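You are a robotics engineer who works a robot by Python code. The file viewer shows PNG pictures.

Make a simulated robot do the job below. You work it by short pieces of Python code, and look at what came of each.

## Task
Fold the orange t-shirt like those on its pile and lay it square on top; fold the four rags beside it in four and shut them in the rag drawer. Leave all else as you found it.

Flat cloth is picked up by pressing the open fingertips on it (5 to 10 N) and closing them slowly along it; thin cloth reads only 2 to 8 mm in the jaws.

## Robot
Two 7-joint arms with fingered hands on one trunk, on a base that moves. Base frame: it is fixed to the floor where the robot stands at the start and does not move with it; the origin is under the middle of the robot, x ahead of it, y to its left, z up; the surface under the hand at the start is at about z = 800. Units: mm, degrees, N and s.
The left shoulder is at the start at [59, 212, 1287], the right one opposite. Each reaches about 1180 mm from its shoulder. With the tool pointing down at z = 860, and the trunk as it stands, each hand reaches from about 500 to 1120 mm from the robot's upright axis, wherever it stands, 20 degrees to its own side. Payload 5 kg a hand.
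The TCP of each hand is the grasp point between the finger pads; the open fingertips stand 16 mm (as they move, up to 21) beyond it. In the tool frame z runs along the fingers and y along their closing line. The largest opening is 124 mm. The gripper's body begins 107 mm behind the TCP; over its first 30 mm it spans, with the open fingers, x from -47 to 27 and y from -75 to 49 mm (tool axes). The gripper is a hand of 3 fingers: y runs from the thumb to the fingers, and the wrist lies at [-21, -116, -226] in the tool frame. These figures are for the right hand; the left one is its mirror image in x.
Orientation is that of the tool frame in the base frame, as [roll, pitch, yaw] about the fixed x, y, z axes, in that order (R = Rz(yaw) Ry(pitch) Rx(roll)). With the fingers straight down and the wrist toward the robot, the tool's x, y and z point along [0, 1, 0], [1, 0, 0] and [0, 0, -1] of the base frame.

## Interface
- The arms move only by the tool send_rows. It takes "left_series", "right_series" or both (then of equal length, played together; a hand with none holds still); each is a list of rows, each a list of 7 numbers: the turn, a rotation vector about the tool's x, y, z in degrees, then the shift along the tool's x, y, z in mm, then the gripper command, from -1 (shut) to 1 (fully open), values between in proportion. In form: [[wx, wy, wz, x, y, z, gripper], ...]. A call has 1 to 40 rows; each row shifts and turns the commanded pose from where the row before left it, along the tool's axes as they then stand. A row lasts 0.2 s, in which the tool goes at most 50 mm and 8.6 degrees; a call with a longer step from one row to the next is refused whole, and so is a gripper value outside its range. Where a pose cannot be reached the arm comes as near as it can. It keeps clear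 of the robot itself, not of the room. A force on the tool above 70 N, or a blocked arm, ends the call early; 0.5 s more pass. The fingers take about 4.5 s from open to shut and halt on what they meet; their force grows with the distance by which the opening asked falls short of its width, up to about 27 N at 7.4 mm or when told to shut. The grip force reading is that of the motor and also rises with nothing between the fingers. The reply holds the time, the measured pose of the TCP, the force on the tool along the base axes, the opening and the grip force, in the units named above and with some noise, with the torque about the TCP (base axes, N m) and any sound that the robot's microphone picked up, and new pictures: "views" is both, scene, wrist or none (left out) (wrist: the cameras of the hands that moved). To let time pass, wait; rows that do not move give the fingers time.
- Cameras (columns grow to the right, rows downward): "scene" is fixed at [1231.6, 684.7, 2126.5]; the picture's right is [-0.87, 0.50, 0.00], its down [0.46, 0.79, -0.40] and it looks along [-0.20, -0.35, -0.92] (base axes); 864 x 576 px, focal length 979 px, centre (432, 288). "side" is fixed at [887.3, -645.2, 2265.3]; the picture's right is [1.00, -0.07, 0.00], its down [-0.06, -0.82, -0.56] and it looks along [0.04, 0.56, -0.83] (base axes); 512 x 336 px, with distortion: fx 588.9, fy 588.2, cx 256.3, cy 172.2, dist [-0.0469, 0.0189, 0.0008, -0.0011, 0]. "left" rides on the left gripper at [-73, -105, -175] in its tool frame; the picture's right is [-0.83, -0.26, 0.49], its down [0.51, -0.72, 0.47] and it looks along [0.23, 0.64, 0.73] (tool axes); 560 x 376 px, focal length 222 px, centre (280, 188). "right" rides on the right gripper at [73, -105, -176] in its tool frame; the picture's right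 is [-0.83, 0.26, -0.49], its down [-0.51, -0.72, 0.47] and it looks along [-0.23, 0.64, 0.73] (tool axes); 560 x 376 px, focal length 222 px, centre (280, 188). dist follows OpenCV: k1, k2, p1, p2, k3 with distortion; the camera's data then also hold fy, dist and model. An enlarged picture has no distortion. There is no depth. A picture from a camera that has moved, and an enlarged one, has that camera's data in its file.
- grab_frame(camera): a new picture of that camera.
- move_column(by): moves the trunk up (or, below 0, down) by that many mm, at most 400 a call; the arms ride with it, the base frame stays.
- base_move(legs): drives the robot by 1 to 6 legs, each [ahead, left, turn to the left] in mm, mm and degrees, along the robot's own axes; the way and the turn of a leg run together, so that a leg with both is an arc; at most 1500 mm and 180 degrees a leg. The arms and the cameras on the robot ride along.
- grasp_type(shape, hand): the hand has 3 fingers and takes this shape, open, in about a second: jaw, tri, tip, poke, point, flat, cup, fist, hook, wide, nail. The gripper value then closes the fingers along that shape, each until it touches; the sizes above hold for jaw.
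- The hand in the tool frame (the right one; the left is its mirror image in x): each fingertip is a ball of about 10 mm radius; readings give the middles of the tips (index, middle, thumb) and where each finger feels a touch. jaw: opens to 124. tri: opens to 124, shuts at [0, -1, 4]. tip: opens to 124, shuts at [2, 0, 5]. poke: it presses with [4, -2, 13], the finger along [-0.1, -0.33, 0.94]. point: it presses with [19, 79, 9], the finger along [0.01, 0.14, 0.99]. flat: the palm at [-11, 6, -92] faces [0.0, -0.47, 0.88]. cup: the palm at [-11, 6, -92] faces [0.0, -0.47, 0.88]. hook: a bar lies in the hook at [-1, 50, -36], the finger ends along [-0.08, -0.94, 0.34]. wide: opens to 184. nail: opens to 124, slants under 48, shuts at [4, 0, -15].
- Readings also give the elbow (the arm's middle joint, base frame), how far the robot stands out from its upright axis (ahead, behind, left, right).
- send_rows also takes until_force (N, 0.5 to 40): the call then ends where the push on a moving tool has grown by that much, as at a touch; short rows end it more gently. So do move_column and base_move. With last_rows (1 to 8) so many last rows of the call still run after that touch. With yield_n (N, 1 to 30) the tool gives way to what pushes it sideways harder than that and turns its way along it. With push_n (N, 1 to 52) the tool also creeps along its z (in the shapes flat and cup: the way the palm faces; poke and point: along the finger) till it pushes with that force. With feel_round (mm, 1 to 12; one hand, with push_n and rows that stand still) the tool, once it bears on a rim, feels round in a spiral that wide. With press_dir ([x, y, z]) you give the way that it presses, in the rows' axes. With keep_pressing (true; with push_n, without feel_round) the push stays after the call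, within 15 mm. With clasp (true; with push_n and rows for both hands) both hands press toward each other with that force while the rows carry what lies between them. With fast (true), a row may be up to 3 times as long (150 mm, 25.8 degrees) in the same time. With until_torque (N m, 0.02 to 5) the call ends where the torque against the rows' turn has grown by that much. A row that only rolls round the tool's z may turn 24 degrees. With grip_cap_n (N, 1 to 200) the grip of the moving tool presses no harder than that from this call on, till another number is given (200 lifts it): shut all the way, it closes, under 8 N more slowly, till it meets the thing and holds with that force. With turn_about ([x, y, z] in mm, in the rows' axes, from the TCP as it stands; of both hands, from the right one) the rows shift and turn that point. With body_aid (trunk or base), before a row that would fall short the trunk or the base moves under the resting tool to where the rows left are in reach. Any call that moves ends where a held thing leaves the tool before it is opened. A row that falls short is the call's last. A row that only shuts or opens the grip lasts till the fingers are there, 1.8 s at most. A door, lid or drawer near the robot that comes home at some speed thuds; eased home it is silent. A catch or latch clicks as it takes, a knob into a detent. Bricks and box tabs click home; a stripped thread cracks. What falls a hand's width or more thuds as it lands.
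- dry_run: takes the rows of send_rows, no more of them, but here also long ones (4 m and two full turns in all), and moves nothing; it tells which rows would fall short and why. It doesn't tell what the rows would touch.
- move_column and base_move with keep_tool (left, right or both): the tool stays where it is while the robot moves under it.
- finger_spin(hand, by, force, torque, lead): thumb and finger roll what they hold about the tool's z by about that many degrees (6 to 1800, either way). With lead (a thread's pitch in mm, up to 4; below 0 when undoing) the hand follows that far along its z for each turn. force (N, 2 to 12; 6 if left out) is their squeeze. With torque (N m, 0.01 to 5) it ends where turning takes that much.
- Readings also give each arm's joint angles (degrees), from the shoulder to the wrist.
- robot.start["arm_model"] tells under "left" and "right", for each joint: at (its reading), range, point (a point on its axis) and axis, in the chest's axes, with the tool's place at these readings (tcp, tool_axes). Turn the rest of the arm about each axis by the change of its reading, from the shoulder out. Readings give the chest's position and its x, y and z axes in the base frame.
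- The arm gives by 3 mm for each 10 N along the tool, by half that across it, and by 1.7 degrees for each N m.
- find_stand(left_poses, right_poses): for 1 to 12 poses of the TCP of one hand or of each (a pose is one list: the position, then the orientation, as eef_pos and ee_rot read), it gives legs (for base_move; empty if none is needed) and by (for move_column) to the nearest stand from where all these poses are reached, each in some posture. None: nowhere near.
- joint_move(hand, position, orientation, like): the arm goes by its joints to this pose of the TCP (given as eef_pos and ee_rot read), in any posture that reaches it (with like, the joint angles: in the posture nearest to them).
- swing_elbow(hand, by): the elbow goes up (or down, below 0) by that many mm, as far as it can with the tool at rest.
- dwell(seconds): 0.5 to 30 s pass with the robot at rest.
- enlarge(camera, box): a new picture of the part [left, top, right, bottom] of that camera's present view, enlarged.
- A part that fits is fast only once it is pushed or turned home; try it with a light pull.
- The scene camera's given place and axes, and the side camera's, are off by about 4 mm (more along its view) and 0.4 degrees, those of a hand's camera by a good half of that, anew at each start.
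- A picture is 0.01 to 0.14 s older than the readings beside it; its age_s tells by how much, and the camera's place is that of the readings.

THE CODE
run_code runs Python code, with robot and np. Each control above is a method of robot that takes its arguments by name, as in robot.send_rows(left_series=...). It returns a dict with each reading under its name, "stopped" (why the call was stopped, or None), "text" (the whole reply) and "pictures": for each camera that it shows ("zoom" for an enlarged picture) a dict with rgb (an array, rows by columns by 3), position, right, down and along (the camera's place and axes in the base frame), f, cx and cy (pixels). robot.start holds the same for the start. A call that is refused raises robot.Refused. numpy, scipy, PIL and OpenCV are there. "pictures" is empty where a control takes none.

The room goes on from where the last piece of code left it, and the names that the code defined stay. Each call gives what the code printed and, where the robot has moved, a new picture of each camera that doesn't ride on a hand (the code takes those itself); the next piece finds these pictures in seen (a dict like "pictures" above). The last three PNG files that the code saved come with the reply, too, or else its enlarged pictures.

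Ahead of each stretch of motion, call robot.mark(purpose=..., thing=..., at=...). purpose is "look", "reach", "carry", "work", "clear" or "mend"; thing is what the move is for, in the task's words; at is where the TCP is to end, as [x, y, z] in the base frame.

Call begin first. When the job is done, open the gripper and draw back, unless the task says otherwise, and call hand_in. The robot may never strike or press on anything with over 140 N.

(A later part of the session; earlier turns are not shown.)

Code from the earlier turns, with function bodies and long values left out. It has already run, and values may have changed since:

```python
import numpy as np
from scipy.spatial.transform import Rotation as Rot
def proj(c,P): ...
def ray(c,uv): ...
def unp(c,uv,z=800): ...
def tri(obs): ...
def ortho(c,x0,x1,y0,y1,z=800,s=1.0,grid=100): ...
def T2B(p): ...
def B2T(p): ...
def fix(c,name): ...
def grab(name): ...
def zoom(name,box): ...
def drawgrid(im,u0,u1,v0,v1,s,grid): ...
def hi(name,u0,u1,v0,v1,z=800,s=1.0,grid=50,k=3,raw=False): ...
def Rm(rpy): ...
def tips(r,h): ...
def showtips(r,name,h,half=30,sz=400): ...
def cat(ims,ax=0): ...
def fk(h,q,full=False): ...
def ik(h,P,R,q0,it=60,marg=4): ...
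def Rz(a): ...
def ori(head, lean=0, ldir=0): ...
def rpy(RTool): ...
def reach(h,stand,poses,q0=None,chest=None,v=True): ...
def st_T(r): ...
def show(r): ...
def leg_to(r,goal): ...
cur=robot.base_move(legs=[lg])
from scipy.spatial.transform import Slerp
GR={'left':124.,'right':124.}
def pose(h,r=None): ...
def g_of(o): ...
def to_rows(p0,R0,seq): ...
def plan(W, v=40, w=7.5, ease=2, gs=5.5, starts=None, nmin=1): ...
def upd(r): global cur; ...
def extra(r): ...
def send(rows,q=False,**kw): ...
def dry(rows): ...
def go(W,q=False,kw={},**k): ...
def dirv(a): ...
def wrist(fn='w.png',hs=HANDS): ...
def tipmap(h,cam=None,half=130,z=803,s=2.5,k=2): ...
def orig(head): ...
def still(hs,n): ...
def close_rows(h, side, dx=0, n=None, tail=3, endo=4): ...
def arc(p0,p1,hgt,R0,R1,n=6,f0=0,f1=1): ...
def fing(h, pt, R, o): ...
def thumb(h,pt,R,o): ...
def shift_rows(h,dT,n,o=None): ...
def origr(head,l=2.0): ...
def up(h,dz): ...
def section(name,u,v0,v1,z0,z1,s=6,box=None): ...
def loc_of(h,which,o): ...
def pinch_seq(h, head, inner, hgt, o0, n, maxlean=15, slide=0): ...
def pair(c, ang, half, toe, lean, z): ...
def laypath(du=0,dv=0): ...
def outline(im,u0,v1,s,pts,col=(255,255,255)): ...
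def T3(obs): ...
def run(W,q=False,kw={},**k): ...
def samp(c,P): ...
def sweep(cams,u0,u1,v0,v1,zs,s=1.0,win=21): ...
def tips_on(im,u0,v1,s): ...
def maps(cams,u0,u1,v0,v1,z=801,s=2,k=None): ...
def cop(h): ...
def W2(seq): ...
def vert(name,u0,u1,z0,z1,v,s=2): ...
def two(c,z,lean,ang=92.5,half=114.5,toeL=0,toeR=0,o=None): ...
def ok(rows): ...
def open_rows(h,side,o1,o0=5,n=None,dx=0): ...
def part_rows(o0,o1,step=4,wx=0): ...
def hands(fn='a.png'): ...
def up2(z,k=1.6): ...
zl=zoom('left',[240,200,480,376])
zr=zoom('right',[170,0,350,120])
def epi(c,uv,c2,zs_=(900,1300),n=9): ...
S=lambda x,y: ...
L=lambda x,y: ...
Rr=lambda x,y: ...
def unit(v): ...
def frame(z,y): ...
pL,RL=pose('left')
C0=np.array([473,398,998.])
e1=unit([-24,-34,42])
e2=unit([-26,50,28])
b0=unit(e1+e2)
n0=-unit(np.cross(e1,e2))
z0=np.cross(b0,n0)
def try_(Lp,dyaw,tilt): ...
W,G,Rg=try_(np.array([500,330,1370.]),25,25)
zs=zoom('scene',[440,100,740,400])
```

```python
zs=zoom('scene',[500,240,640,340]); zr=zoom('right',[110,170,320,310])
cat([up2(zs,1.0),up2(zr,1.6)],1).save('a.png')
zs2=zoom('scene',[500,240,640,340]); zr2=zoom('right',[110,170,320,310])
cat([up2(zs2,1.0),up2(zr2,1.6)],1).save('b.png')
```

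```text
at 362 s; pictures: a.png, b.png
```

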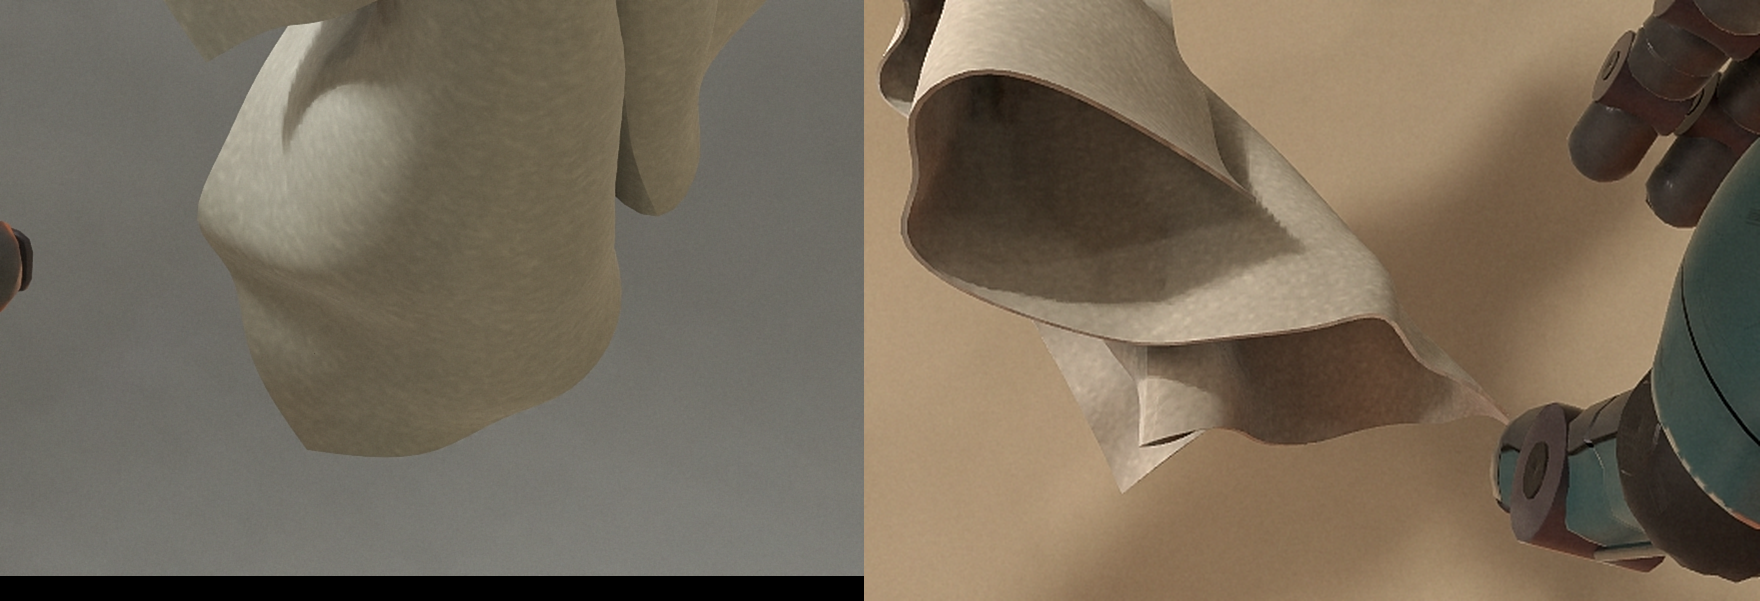

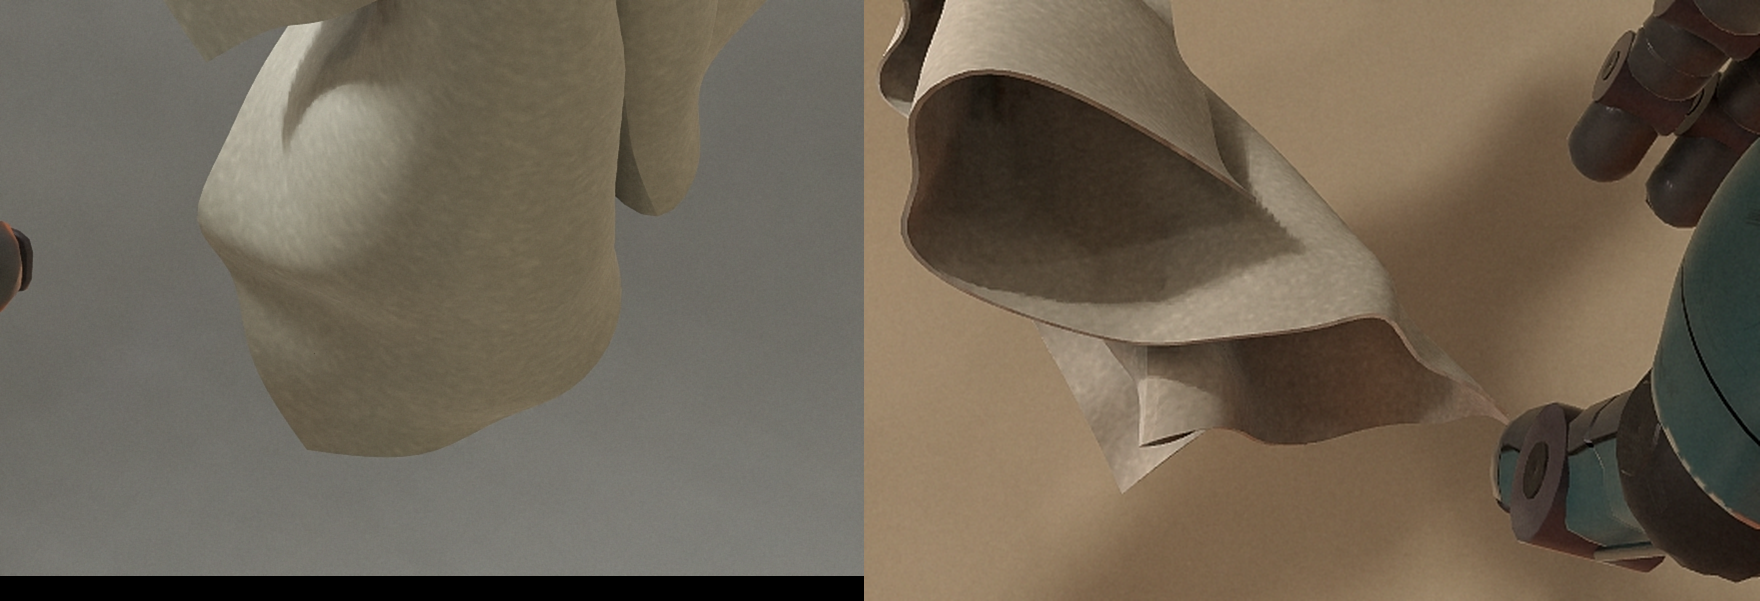

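```python
S=lambda x,y:(zs2,(x,y)); Rr=lambda x,y:(zr2,((x-864)/1.6,y/1.6))
pr,Rr_=pose('right')
def tl(P,h='right'): p,R=pose(h); return (R.T@(np.array(P)-p)).round(1)
for nm,o in[('C',[S(307,449),Rr(1512,424)]),('kink',[S(200,212),Rr(1388,320)]),('e',[S(240,295),Rr(1425,362)]),('far',[S(450,447),Rr(1425,424)]),('B',[S(210,60),Rr(1300,248)])]:
    P,e=T3(o); print(nm,P,e,tl(P))
for x,y in[(380,457),(450,447),(560,398)]:
    print([(np.round(tl(a)).tolist(),[round(b[0]*1.6+864),round(b[1]*1.6)]) for a,b in epi(zs2,(x,y),zr2,(1100,1150),6)])
```

```text
C [ 561.8  382.7 1110.1] [0.8 0.8] [-20.3  -7.9  77. ]
kink [ 556.9  343.9 1148.2] [1.7 1.7] [30.4 -7.4 56.8]
e [ 557.2  357.3 1135.2] [0.3 0.3] [13.5 -8.5 64.7]
far [ 541.8  402.5 1125.5] [6.8 6.8] [-10.   -4.4 107.2]
B [ 547.9  333.3 1176.9] [5.7 5.7] [61.9 -2.4 59.2]
[([-29.0, -18.0, 90.0], [1510, 477]), ([-23.0, -8.0, 90.0], [1502, 438]), ([-17.0, 1.0, 91.0], [1494, 402]), ([-11.0, 10.0, 92.0], [1486, 365]), ([-5.0, 18.0, 92.0], [1478, 331]), ([1.0, 28.0, 93.0], [1470, 298])]
[([-29.0, -21.0, 104.0], [1486, 498]), ([-23.0, -12.0, 103.0], [1478, 459]), ([-17.0, -3.0, 104.0], [1472, 422]), ([-11.0, 6.0, 105.0], [1464, 387]), ([-5.0, 15.0, 105.0], [1458, 352]), ([1.0, 24.0, 106.0], [1451, 320])]
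[([-25.0, -34.0, 124.0], [1434, 542]), ([-19.0, -24.0, 125.0], [1427, 504]), ([-13.0, -16.0, 125.0], [1421, 467]), ([-7.0, -6.0, 125.0], [1414, 432]), ([-1.0, 3.0, 126.0], [1410, 397]), ([5.0, 12.0, 125.0], [1405, 363])]
at 362 s; pictures: none, as the robot has not moved
```

```python
G=pr+Rr_@np.array([8,-6,89.])
robot.mark(purpose='reach',thing='white rag',at=list(T2B(G).round()))
r=run({'right':[(pr+Rr_@np.array([5,-5,45.]),None,48),(G,None,36)]},v=16,q=True)
r=send({'right':[[0,0,0,0,0,0,g_of(o)] for o in(24,12,0,0,0)]}); GR['right']=0
print(cur['right_fingertips'])
zs=zoom('scene',[480,220,660,340]); zr=zoom('right',[130,130,340,290])
cat([up2(zs,1.0),up2(zr,1.6)],1).save('a.png')
```

```text
>> ["right joints allow a turn about the tool's z of: [0.0, -180.0]"]
  >> ['left_mean force: [-0.53, -0.05, -0.42]', 'right_mean force: [0.14, -0.84, -0.3]', "right joints allow a turn about the tool's z of: [0.0, -180.0]"]
t=367.0 stopped: None stand [ 674.7 -426.3   89.9] chest z 1293.0
  left [ 500.6  330.1 1370.2] head 142 z [-0.33  0.25 -0.91] F [-0.5  0.  -0.4] open 3.7 gf 26.9 q [148, 30, -105, 102, 63, -115, 107] el [ 249.   -5. 1524.]
  right [ 545.9  379.5 1136.3] head 33 z [-0.62  0.76  0.17] F [-0.1 -0.8 -0.3] open 0.0 gf 27.4 q [34, -24, -12, 99, 9, 5, 34] el [ 683. -245.  866.]
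[[9.0, 5.3, 4.6], [-14.4, 1.6, 5.3], [-1.1, -9.1, 5.5]]
at 367 s; pictures: scene, side, a.png
```

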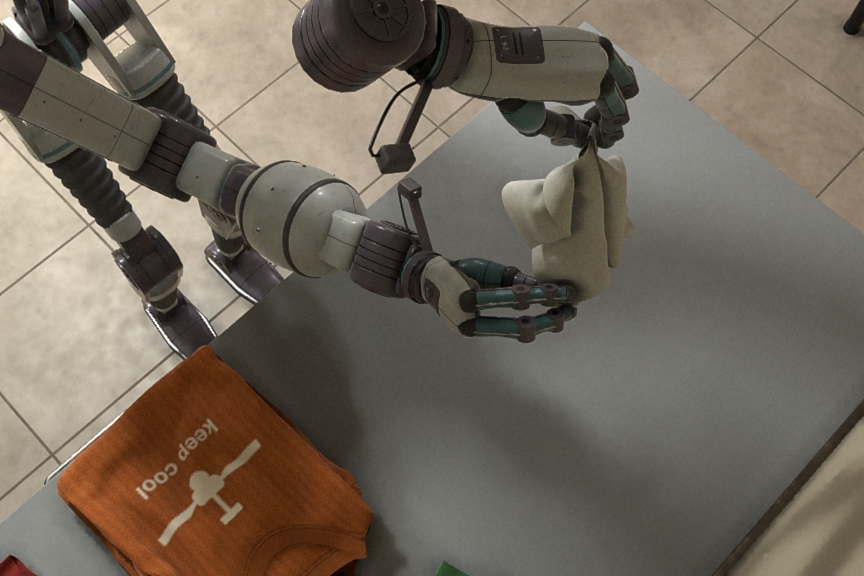

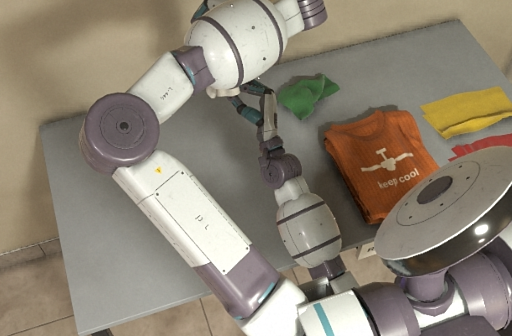

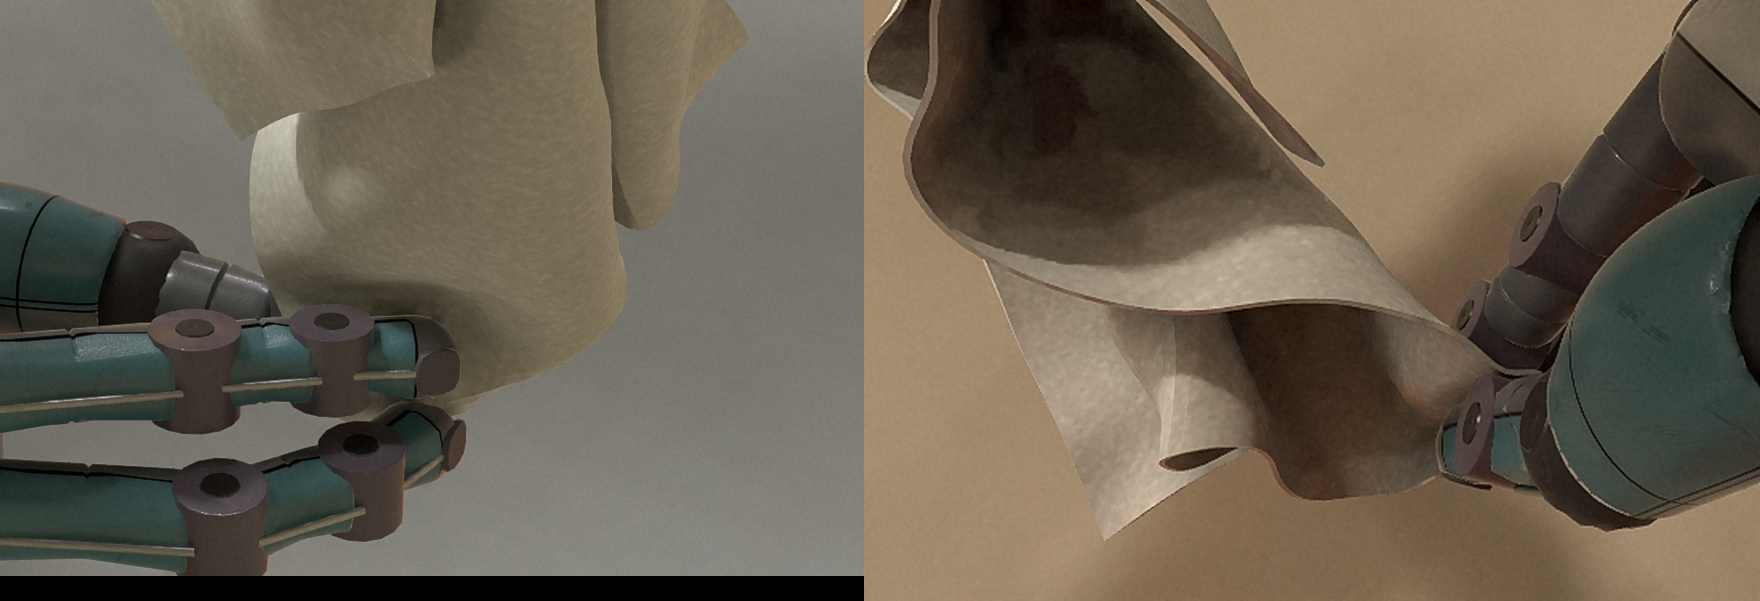

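```python
pL,RL=pose('left'); pr,Rr_=pose('right'); Rt=origr(100,40)
sl=Slerp([0,1],Rot.from_matrix([Rr_,Rt]))
W={'left':[((470,335,1335),origr(110,30),None),((445,335,1270),origr(80,38),None),((445,335,1240),origr(72,42),None)],
   'right':[((590,375,1180),sl(0.3).as_matrix(),None),((640,355,1290),sl(0.75).as_matrix(),None),((640,340,1360),Rt,None)]}
robot.mark(purpose='work',thing='white rag',at=list(T2B(np.array([640,340,1360.])).round()))
r=run(W,v=25,w=6.5,ease=3)
hands('b.png'); zs=zoom('scene',[380,80,760,380]); up2(zs,1.6).save('a.png')
```

```text
>> ["left joints allow a turn about the tool's z of: [30.0, -120.0]", "right joints allow a turn about the tool's z of: [70.0, -230.0]"]
t=371.1 stopped: None stand [ 674.7 -426.3   89.9] chest z 1293.1
  left [ 445.4  335.1 1239.9] head 72 z [ 0.21  0.64 -0.74] F [1.1 0.7 1.5] open 3.7 gf 27.2 q [137, 70, -112, 124, 22, -35, 81] el [  22. -179. 1353.]
  right [ 640.2  339.5 1359.8] head 100 z [-0.12  0.64 -0.76] F [-0.  -0.4 -0.5] open 0.0 gf 28.0 q [87, 13, -35, 118, 11, -94, 36] el [ 970.   73. 1105.]
at 372 s; pictures: scene, side, b.png, a.png
```

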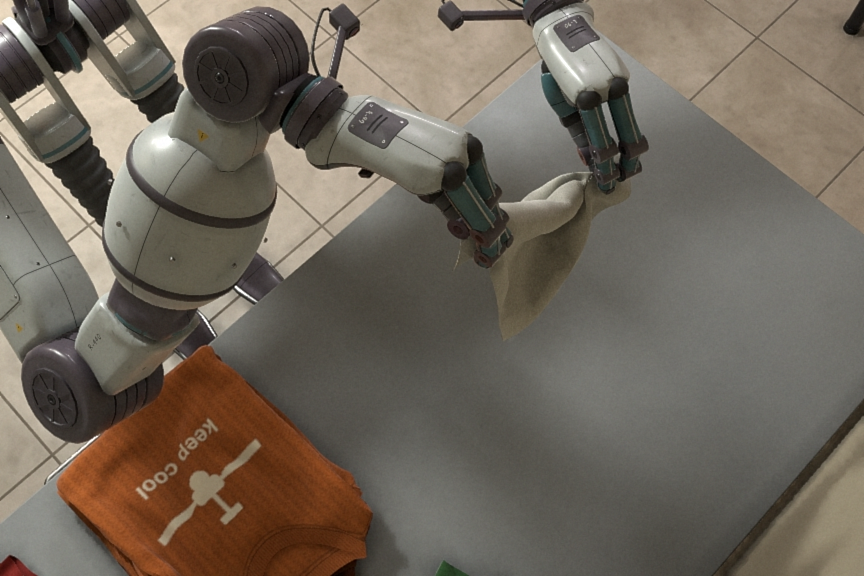

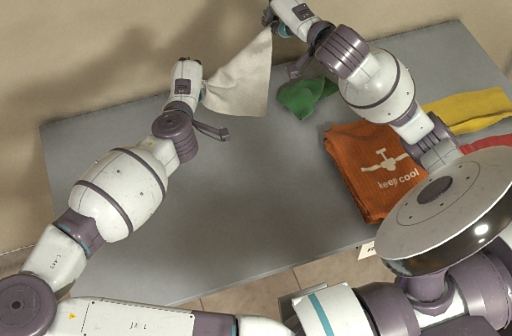

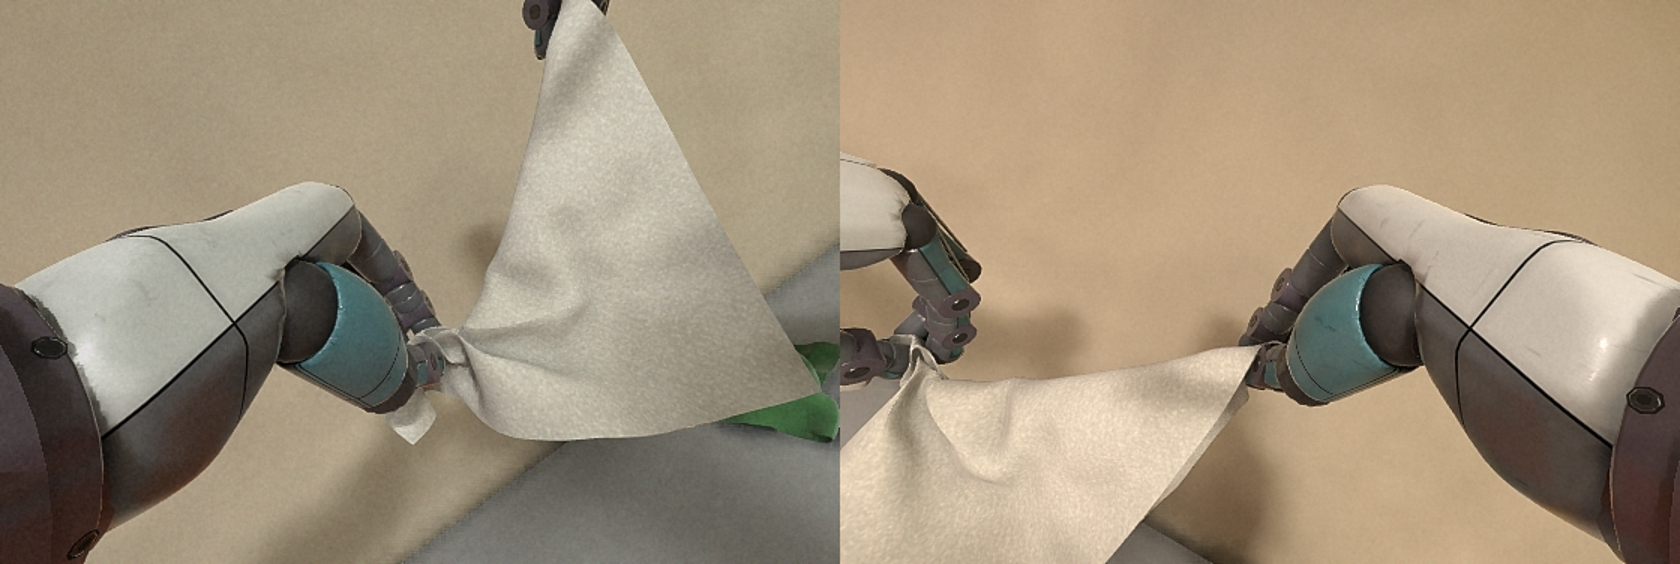

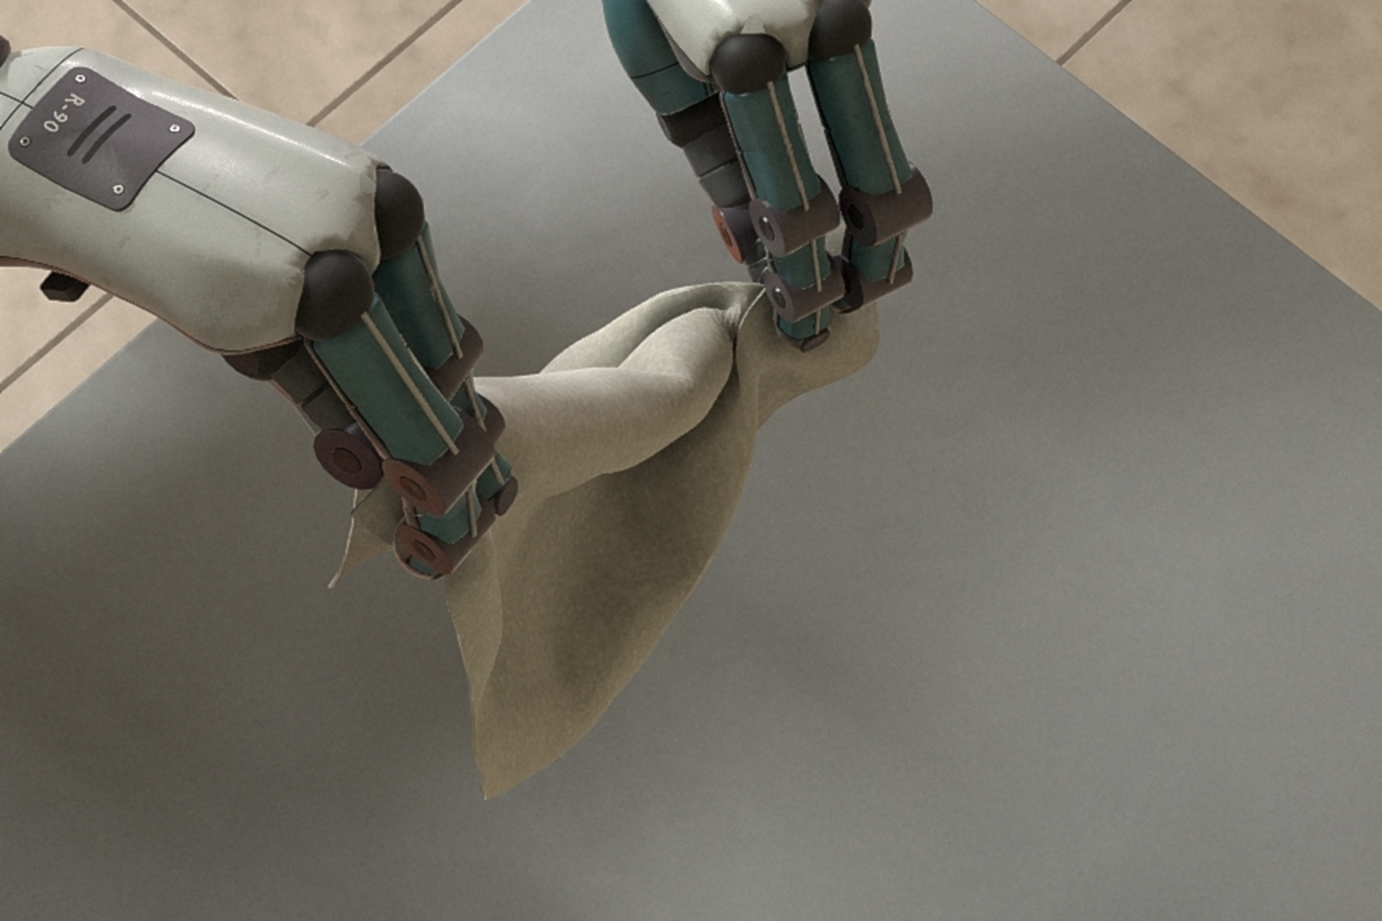

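```python
robot.mark(purpose='clear',thing='white rag',at=list(T2B(np.array([410,275,1200.])).round()))
pL,RL=pose('left')
r=run({'left':[(pL+[0,-2,0],None,22),(pL+[-12,-25,10],None,44),((410,275,1200),origr(65,52),56)]},v=25,w=6.5,ease=2)
hands('b.png'); zs=zoom('scene',[380,120,700,400]); zd=zoom('side',[170,0,350,190]); cat([up2(zs,1.1),up2(zd,1.7)],1).save('a.png')
```

```text
>> ["left joints allow a turn about the tool's z of: [290.0, -120.0]"]
t=375.6 stopped: None stand [ 674.7 -426.3   89.9] chest z 1293.2
  left [ 408.8  274.9 1200.2] head 65 z [ 0.33  0.72 -0.61] F [1.8 0.9 1.7] open 53.9 gf 0.0 q [121, 83, -104, 130, -14, -22, 102] el [  -9. -270. 1289.]
  right [ 640.3  339.7 1359.8] head 100 z [-0.12  0.64 -0.76] F [ 0.4 -0.6 -0.8] open 0.0 gf 27.1 q [87, 13, -35, 118, 11, -94, 36] el [ 970.   73. 1105.]
at 376 s; pictures: scene, side, b.png, a.png
```

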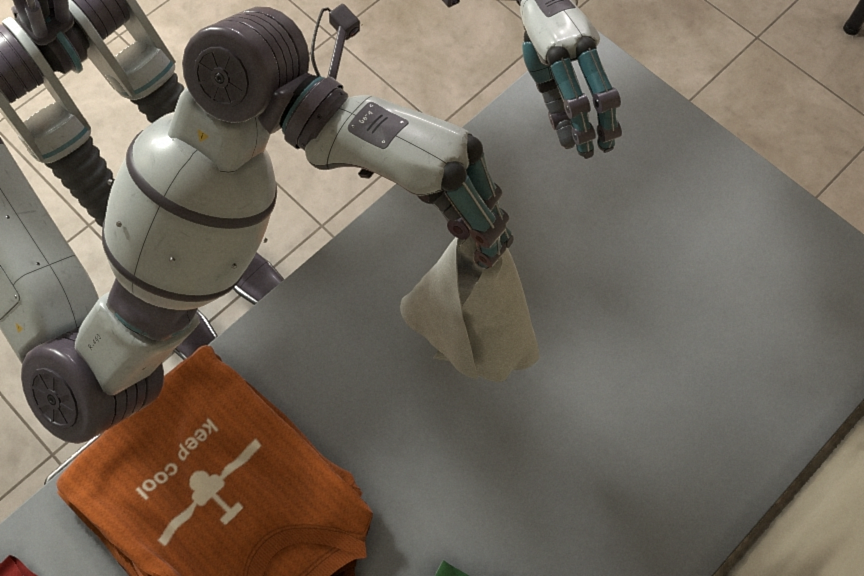

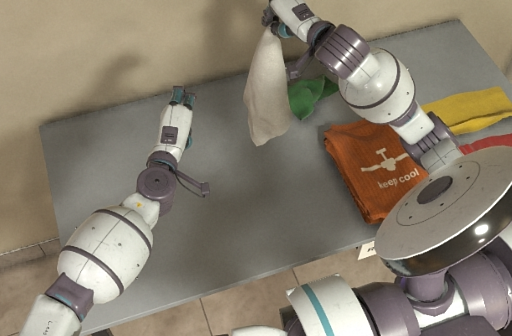

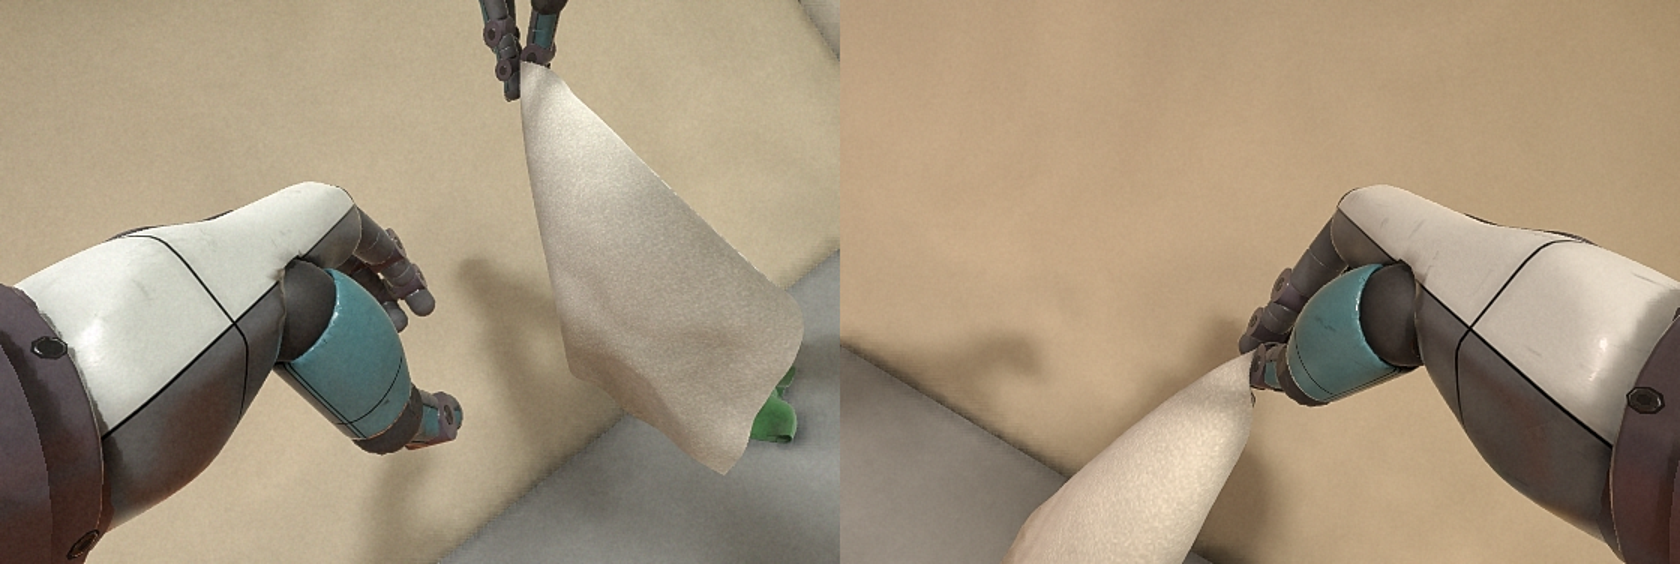

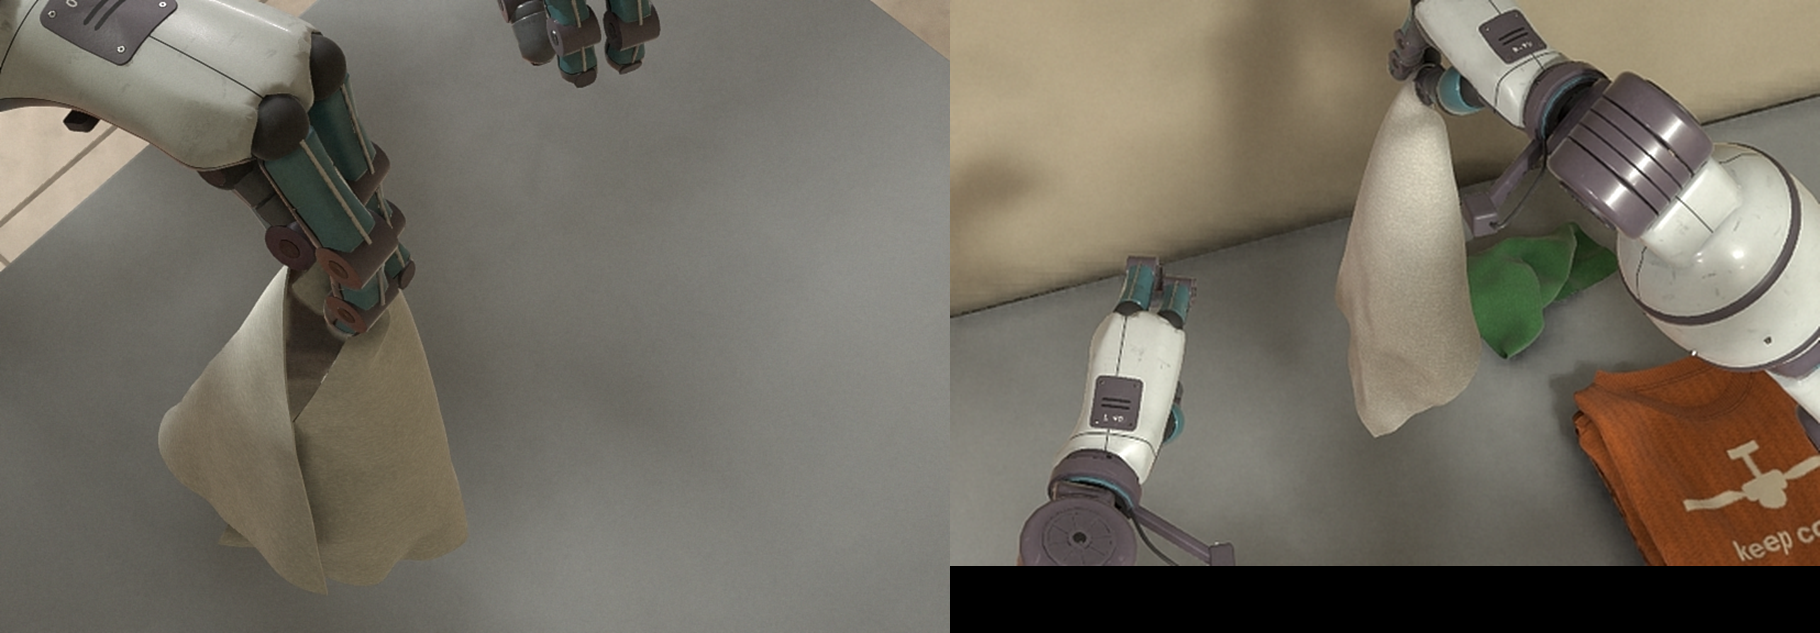

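```python
zs=zoom('scene',[390,270,560,390]); zd=zoom('side',[215,70,315,160]); zl=zoom('left',[340,150,560,330])
cat([up2(zs,1.0),up2(zd,1.3),up2(zl,0.8)],1).save('a.png')
zs0=zoom('scene',[380,120,700,400]); pr,_=pose('right')
for x,y in[(327,595),(160,432),(468,540),(222,543),(295,420)]:
    print((x,y),[(B2T(unp(zs0,(x/1.1,y/1.1),z)).round().tolist(),int(np.linalg.norm(B2T(unp(zs0,(x/1.1,y/1.1),z))-pr))) for z in(980,1050,1090,1130)])
```

```text
(327, 595) [([641.0, 352.0, 980.0], 379), ([660.0, 365.0, 1050.0], 311), ([670.0, 373.0, 1090.0], 273), ([681.0, 381.0, 1130.0], 236)]
(160, 432) [([638.0, 219.0, 980.0], 398), ([657.0, 241.0, 1050.0], 325), ([667.0, 254.0, 1090.0], 284), ([678.0, 266.0, 1130.0], 244)]
(468, 540) [([564.0, 384.0, 980.0], 389), ([587.0, 396.0, 1050.0], 319), ([601.0, 403.0, 1090.0], 279), ([614.0, 410.0, 1130.0], 241)]
(222, 543) [([660.0, 290.0, 980.0], 383), ([678.0, 308.0, 1050.0], 313), ([687.0, 318.0, 1090.0], 274), ([697.0, 328.0, 1130.0], 237)]
(295, 420) [([580.0, 268.0, 980.0], 391), ([602.0, 287.0, 1050.0], 316), ([615.0, 297.0, 1090.0], 274), ([627.0, 308.0, 1130.0], 232)]
at 380 s; pictures: a.png
```

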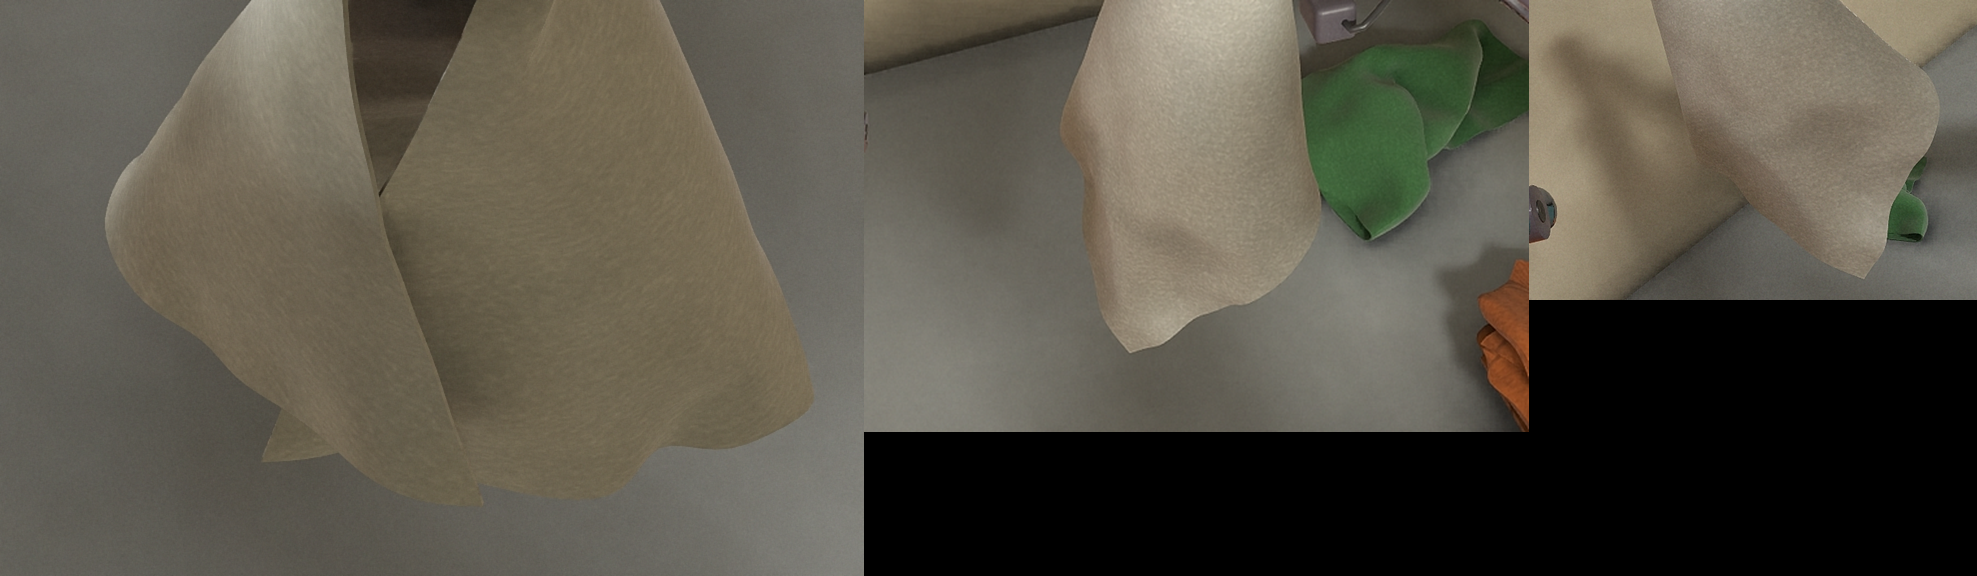

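```python
A,e=T3([(zd,((1130-864)/1.3,352/1.3)),(zl,((1863-1529)/0.8,278/0.8))]); print(A,e,proj(zs,T2B(A)))
P,e=T3([(zd,((1321-864)/1.3,205/1.3)),(zl,((1939-1529)/0.8,105/0.8)),(zs,(106,225))]); print(P,e)
pr,Rr_=pose('right'); pL,RL=pose('left'); B0=np.array([670,373,1088.])
def try2(Rp,dy,lean=None):
    Q=Rz(dy); Bn=np.array(Rp)+Q@(B0-pr); n=Q@np.array([1,0,0.]); z=Q@np.array([0,-1,0.])
    Rg=frame(z,n); G=Bn+26*z+[0,0,22]
    Rm_=Slerp([0,1],Rot.from_matrix([RL,Rg]))(0.5).as_matrix()
    W={'right':[((pr+Rp)/2,Rz(dy/2)@Rr_,None),(Rp,Q@Rr_,None)],'left':[((pL+G-110*z)/2,Rm_,None),(G-110*z,Rg,50)]}
    W_={'right':W['right']+[(Rp,None,None)],'left':W['left']+[(G,Rg,None)]}
    print(Rp,dy,'G',G.round(),'rwrist',(Rp+Q@Rr_@[-21,-116,-226]).round(),ok(plan(W_,v=45,w=8))[1][:170]); return W,G,Rg
for Rp,dy in[((620,250,1360),100),((620,230,1360),115),((640,200,1360),130),((600,300,1360),90)]: try2(np.array(Rp,float),dy)
```

```text
[575.1 295.1 989.8] [0.1 0.1] [450.9427302  212.42044421]
[ 671.2  268.4 1084.4] [17.5 15.4  7.4]
[ 620.  250. 1360.] 100 G [ 608.  278. 1110.] rwrist [ 833.  351. 1457.] every row is in reach
[ 620.  230. 1360.] 115 G [ 601.  254. 1110.] rwrist [ 799.  383. 1457.] every row is in reach
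[ 640.  200. 1360.] 130 G [ 615.  218. 1110.] rwrist [ 774.  394. 1457.] left hand would fall short: row 15, 16 (row 15: joint 4, 7 at its end (1 is at the shoulder); short by 7.0 mm and 3.0 degrees; another posture of the arm reaches the last
[ 600.  300. 1360.] 90 G [ 593.  330. 1110.] rwrist [ 827.  363. 1457.] every row is in reach
at 380 s; pictures: scene, side
```

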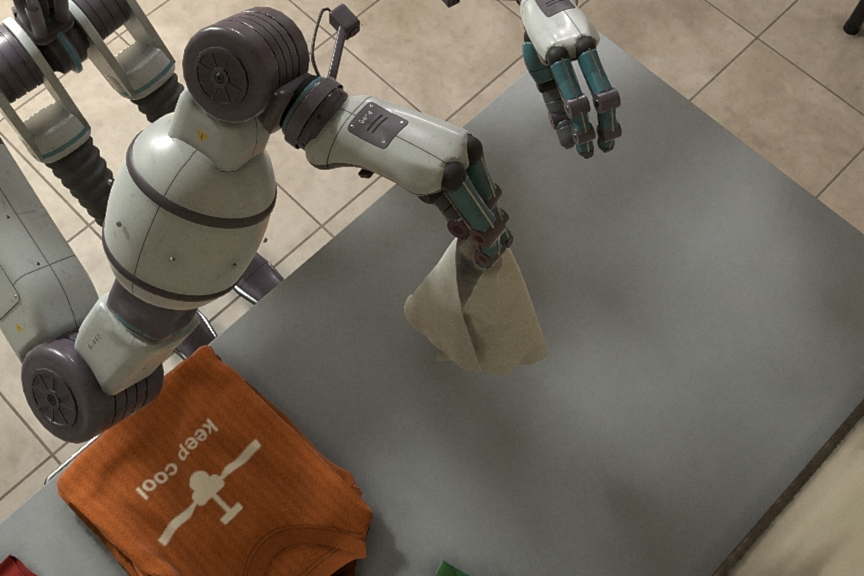

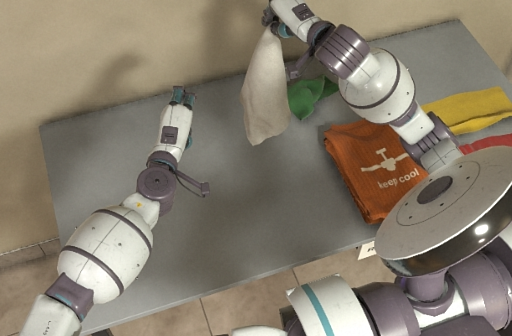

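```python
W,G,Rg=try2(np.array([625,265,1360.]),105)
robot.mark(purpose='reach',thing='white rag',at=list(T2B(G).round()))
r=run(W,v=35,w=6,ease=3)
robot.dwell(seconds=1.0) if False else None
hands('b.png'); zs=zoom('scene',[330,120,650,400]); zd=zoom('side',[170,30,350,210]); cat([up2(zs,1.1),up2(zd,1.7)],1).save('a.png')
```

```text
[ 625.  265. 1360.] 105 G [ 610.  292. 1110.] rwrist [ 828.  384. 1457.] every row is in reach
  >> ["left joints allow a turn about the tool's z of: [360.0, -30.0]", "right joints allow a turn about the tool's z of: [240.0, -50.0]"]
t=384.9 stopped: None stand [ 674.7 -426.3   89.9] chest z 1292.7
  left [ 504.3  263.7 1109.8] head 105 z [ 0.97  0.26 -0.  ] F [3.9 1.9 1.1] open 51.0 gf 0.1 q [47, 66, -40, 121, -19, -6, 174] el [  33. -248. 1100.]
  right [ 624.8  264.5 1360.6] head -155 z [-0.58 -0.28 -0.76] F [ 0.1 -1.1 -0.4] open 0.0 gf 27.2 q [94, 13, -27, 76, 121, -95, -44] el [ 978.   90. 1162.]
at 386 s; pictures: scene, side, b.png, a.png
```

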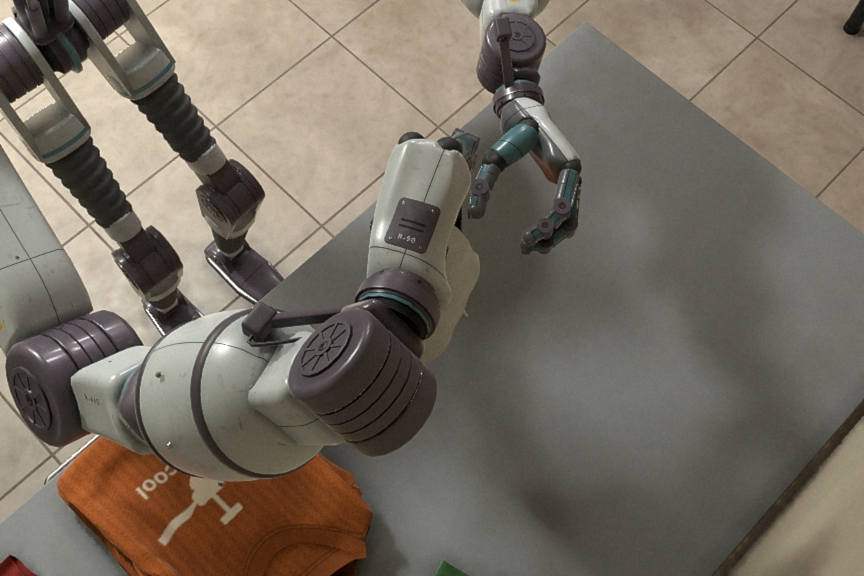

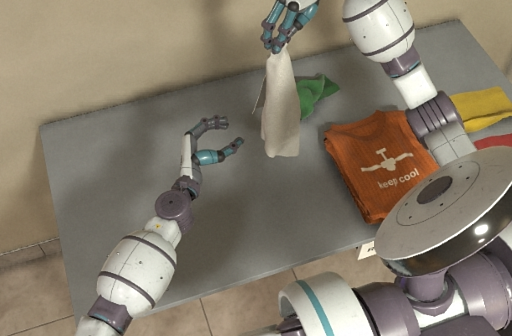

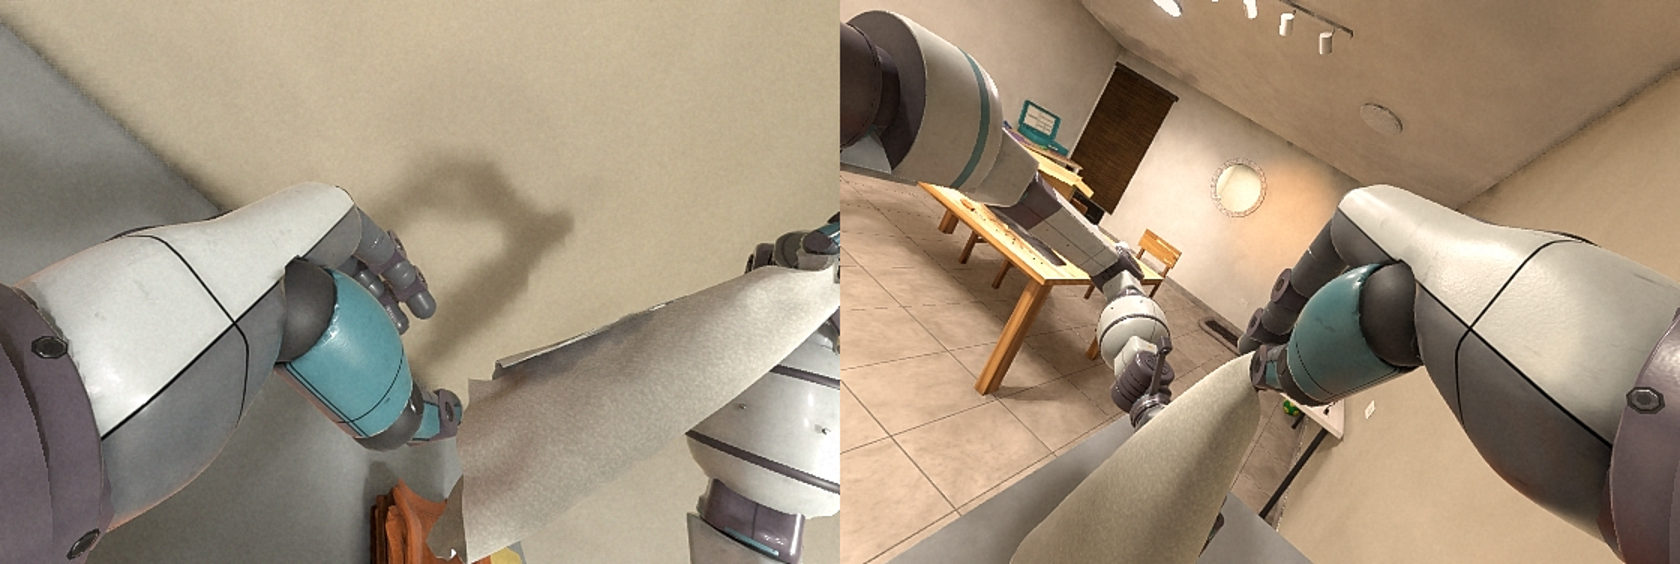

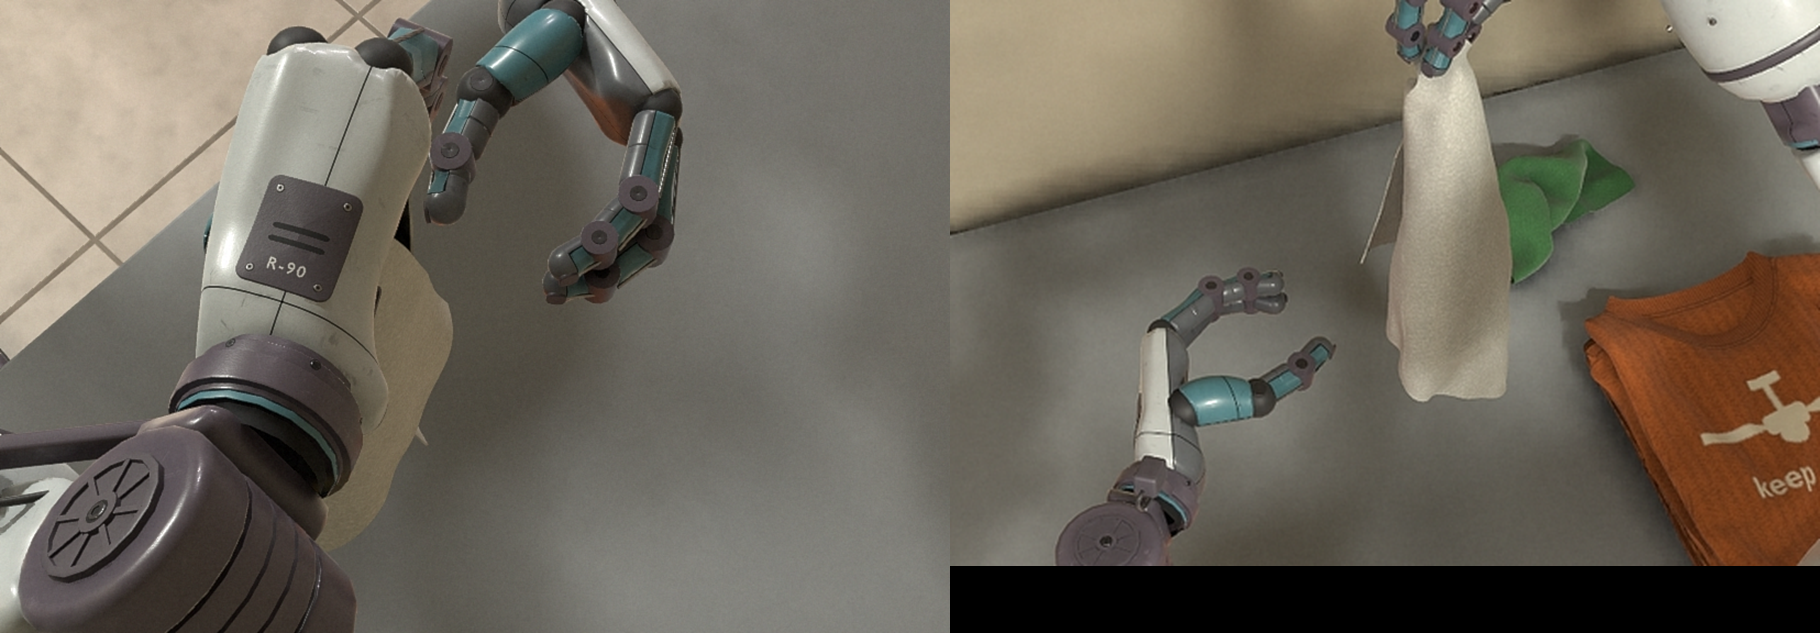

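```python
zd=zoom('side',[235,70,310,130]); zl=zoom('left',[280,180,470,310]); zs=zoom('scene',[400,200,520,380])
cat([up2(zd,1.3),up2(zl,1.4)],1).save('a.png'); up2(zs,1.2).save('b.png')
```

```text
at 386 s; pictures: a.png, b.png
```

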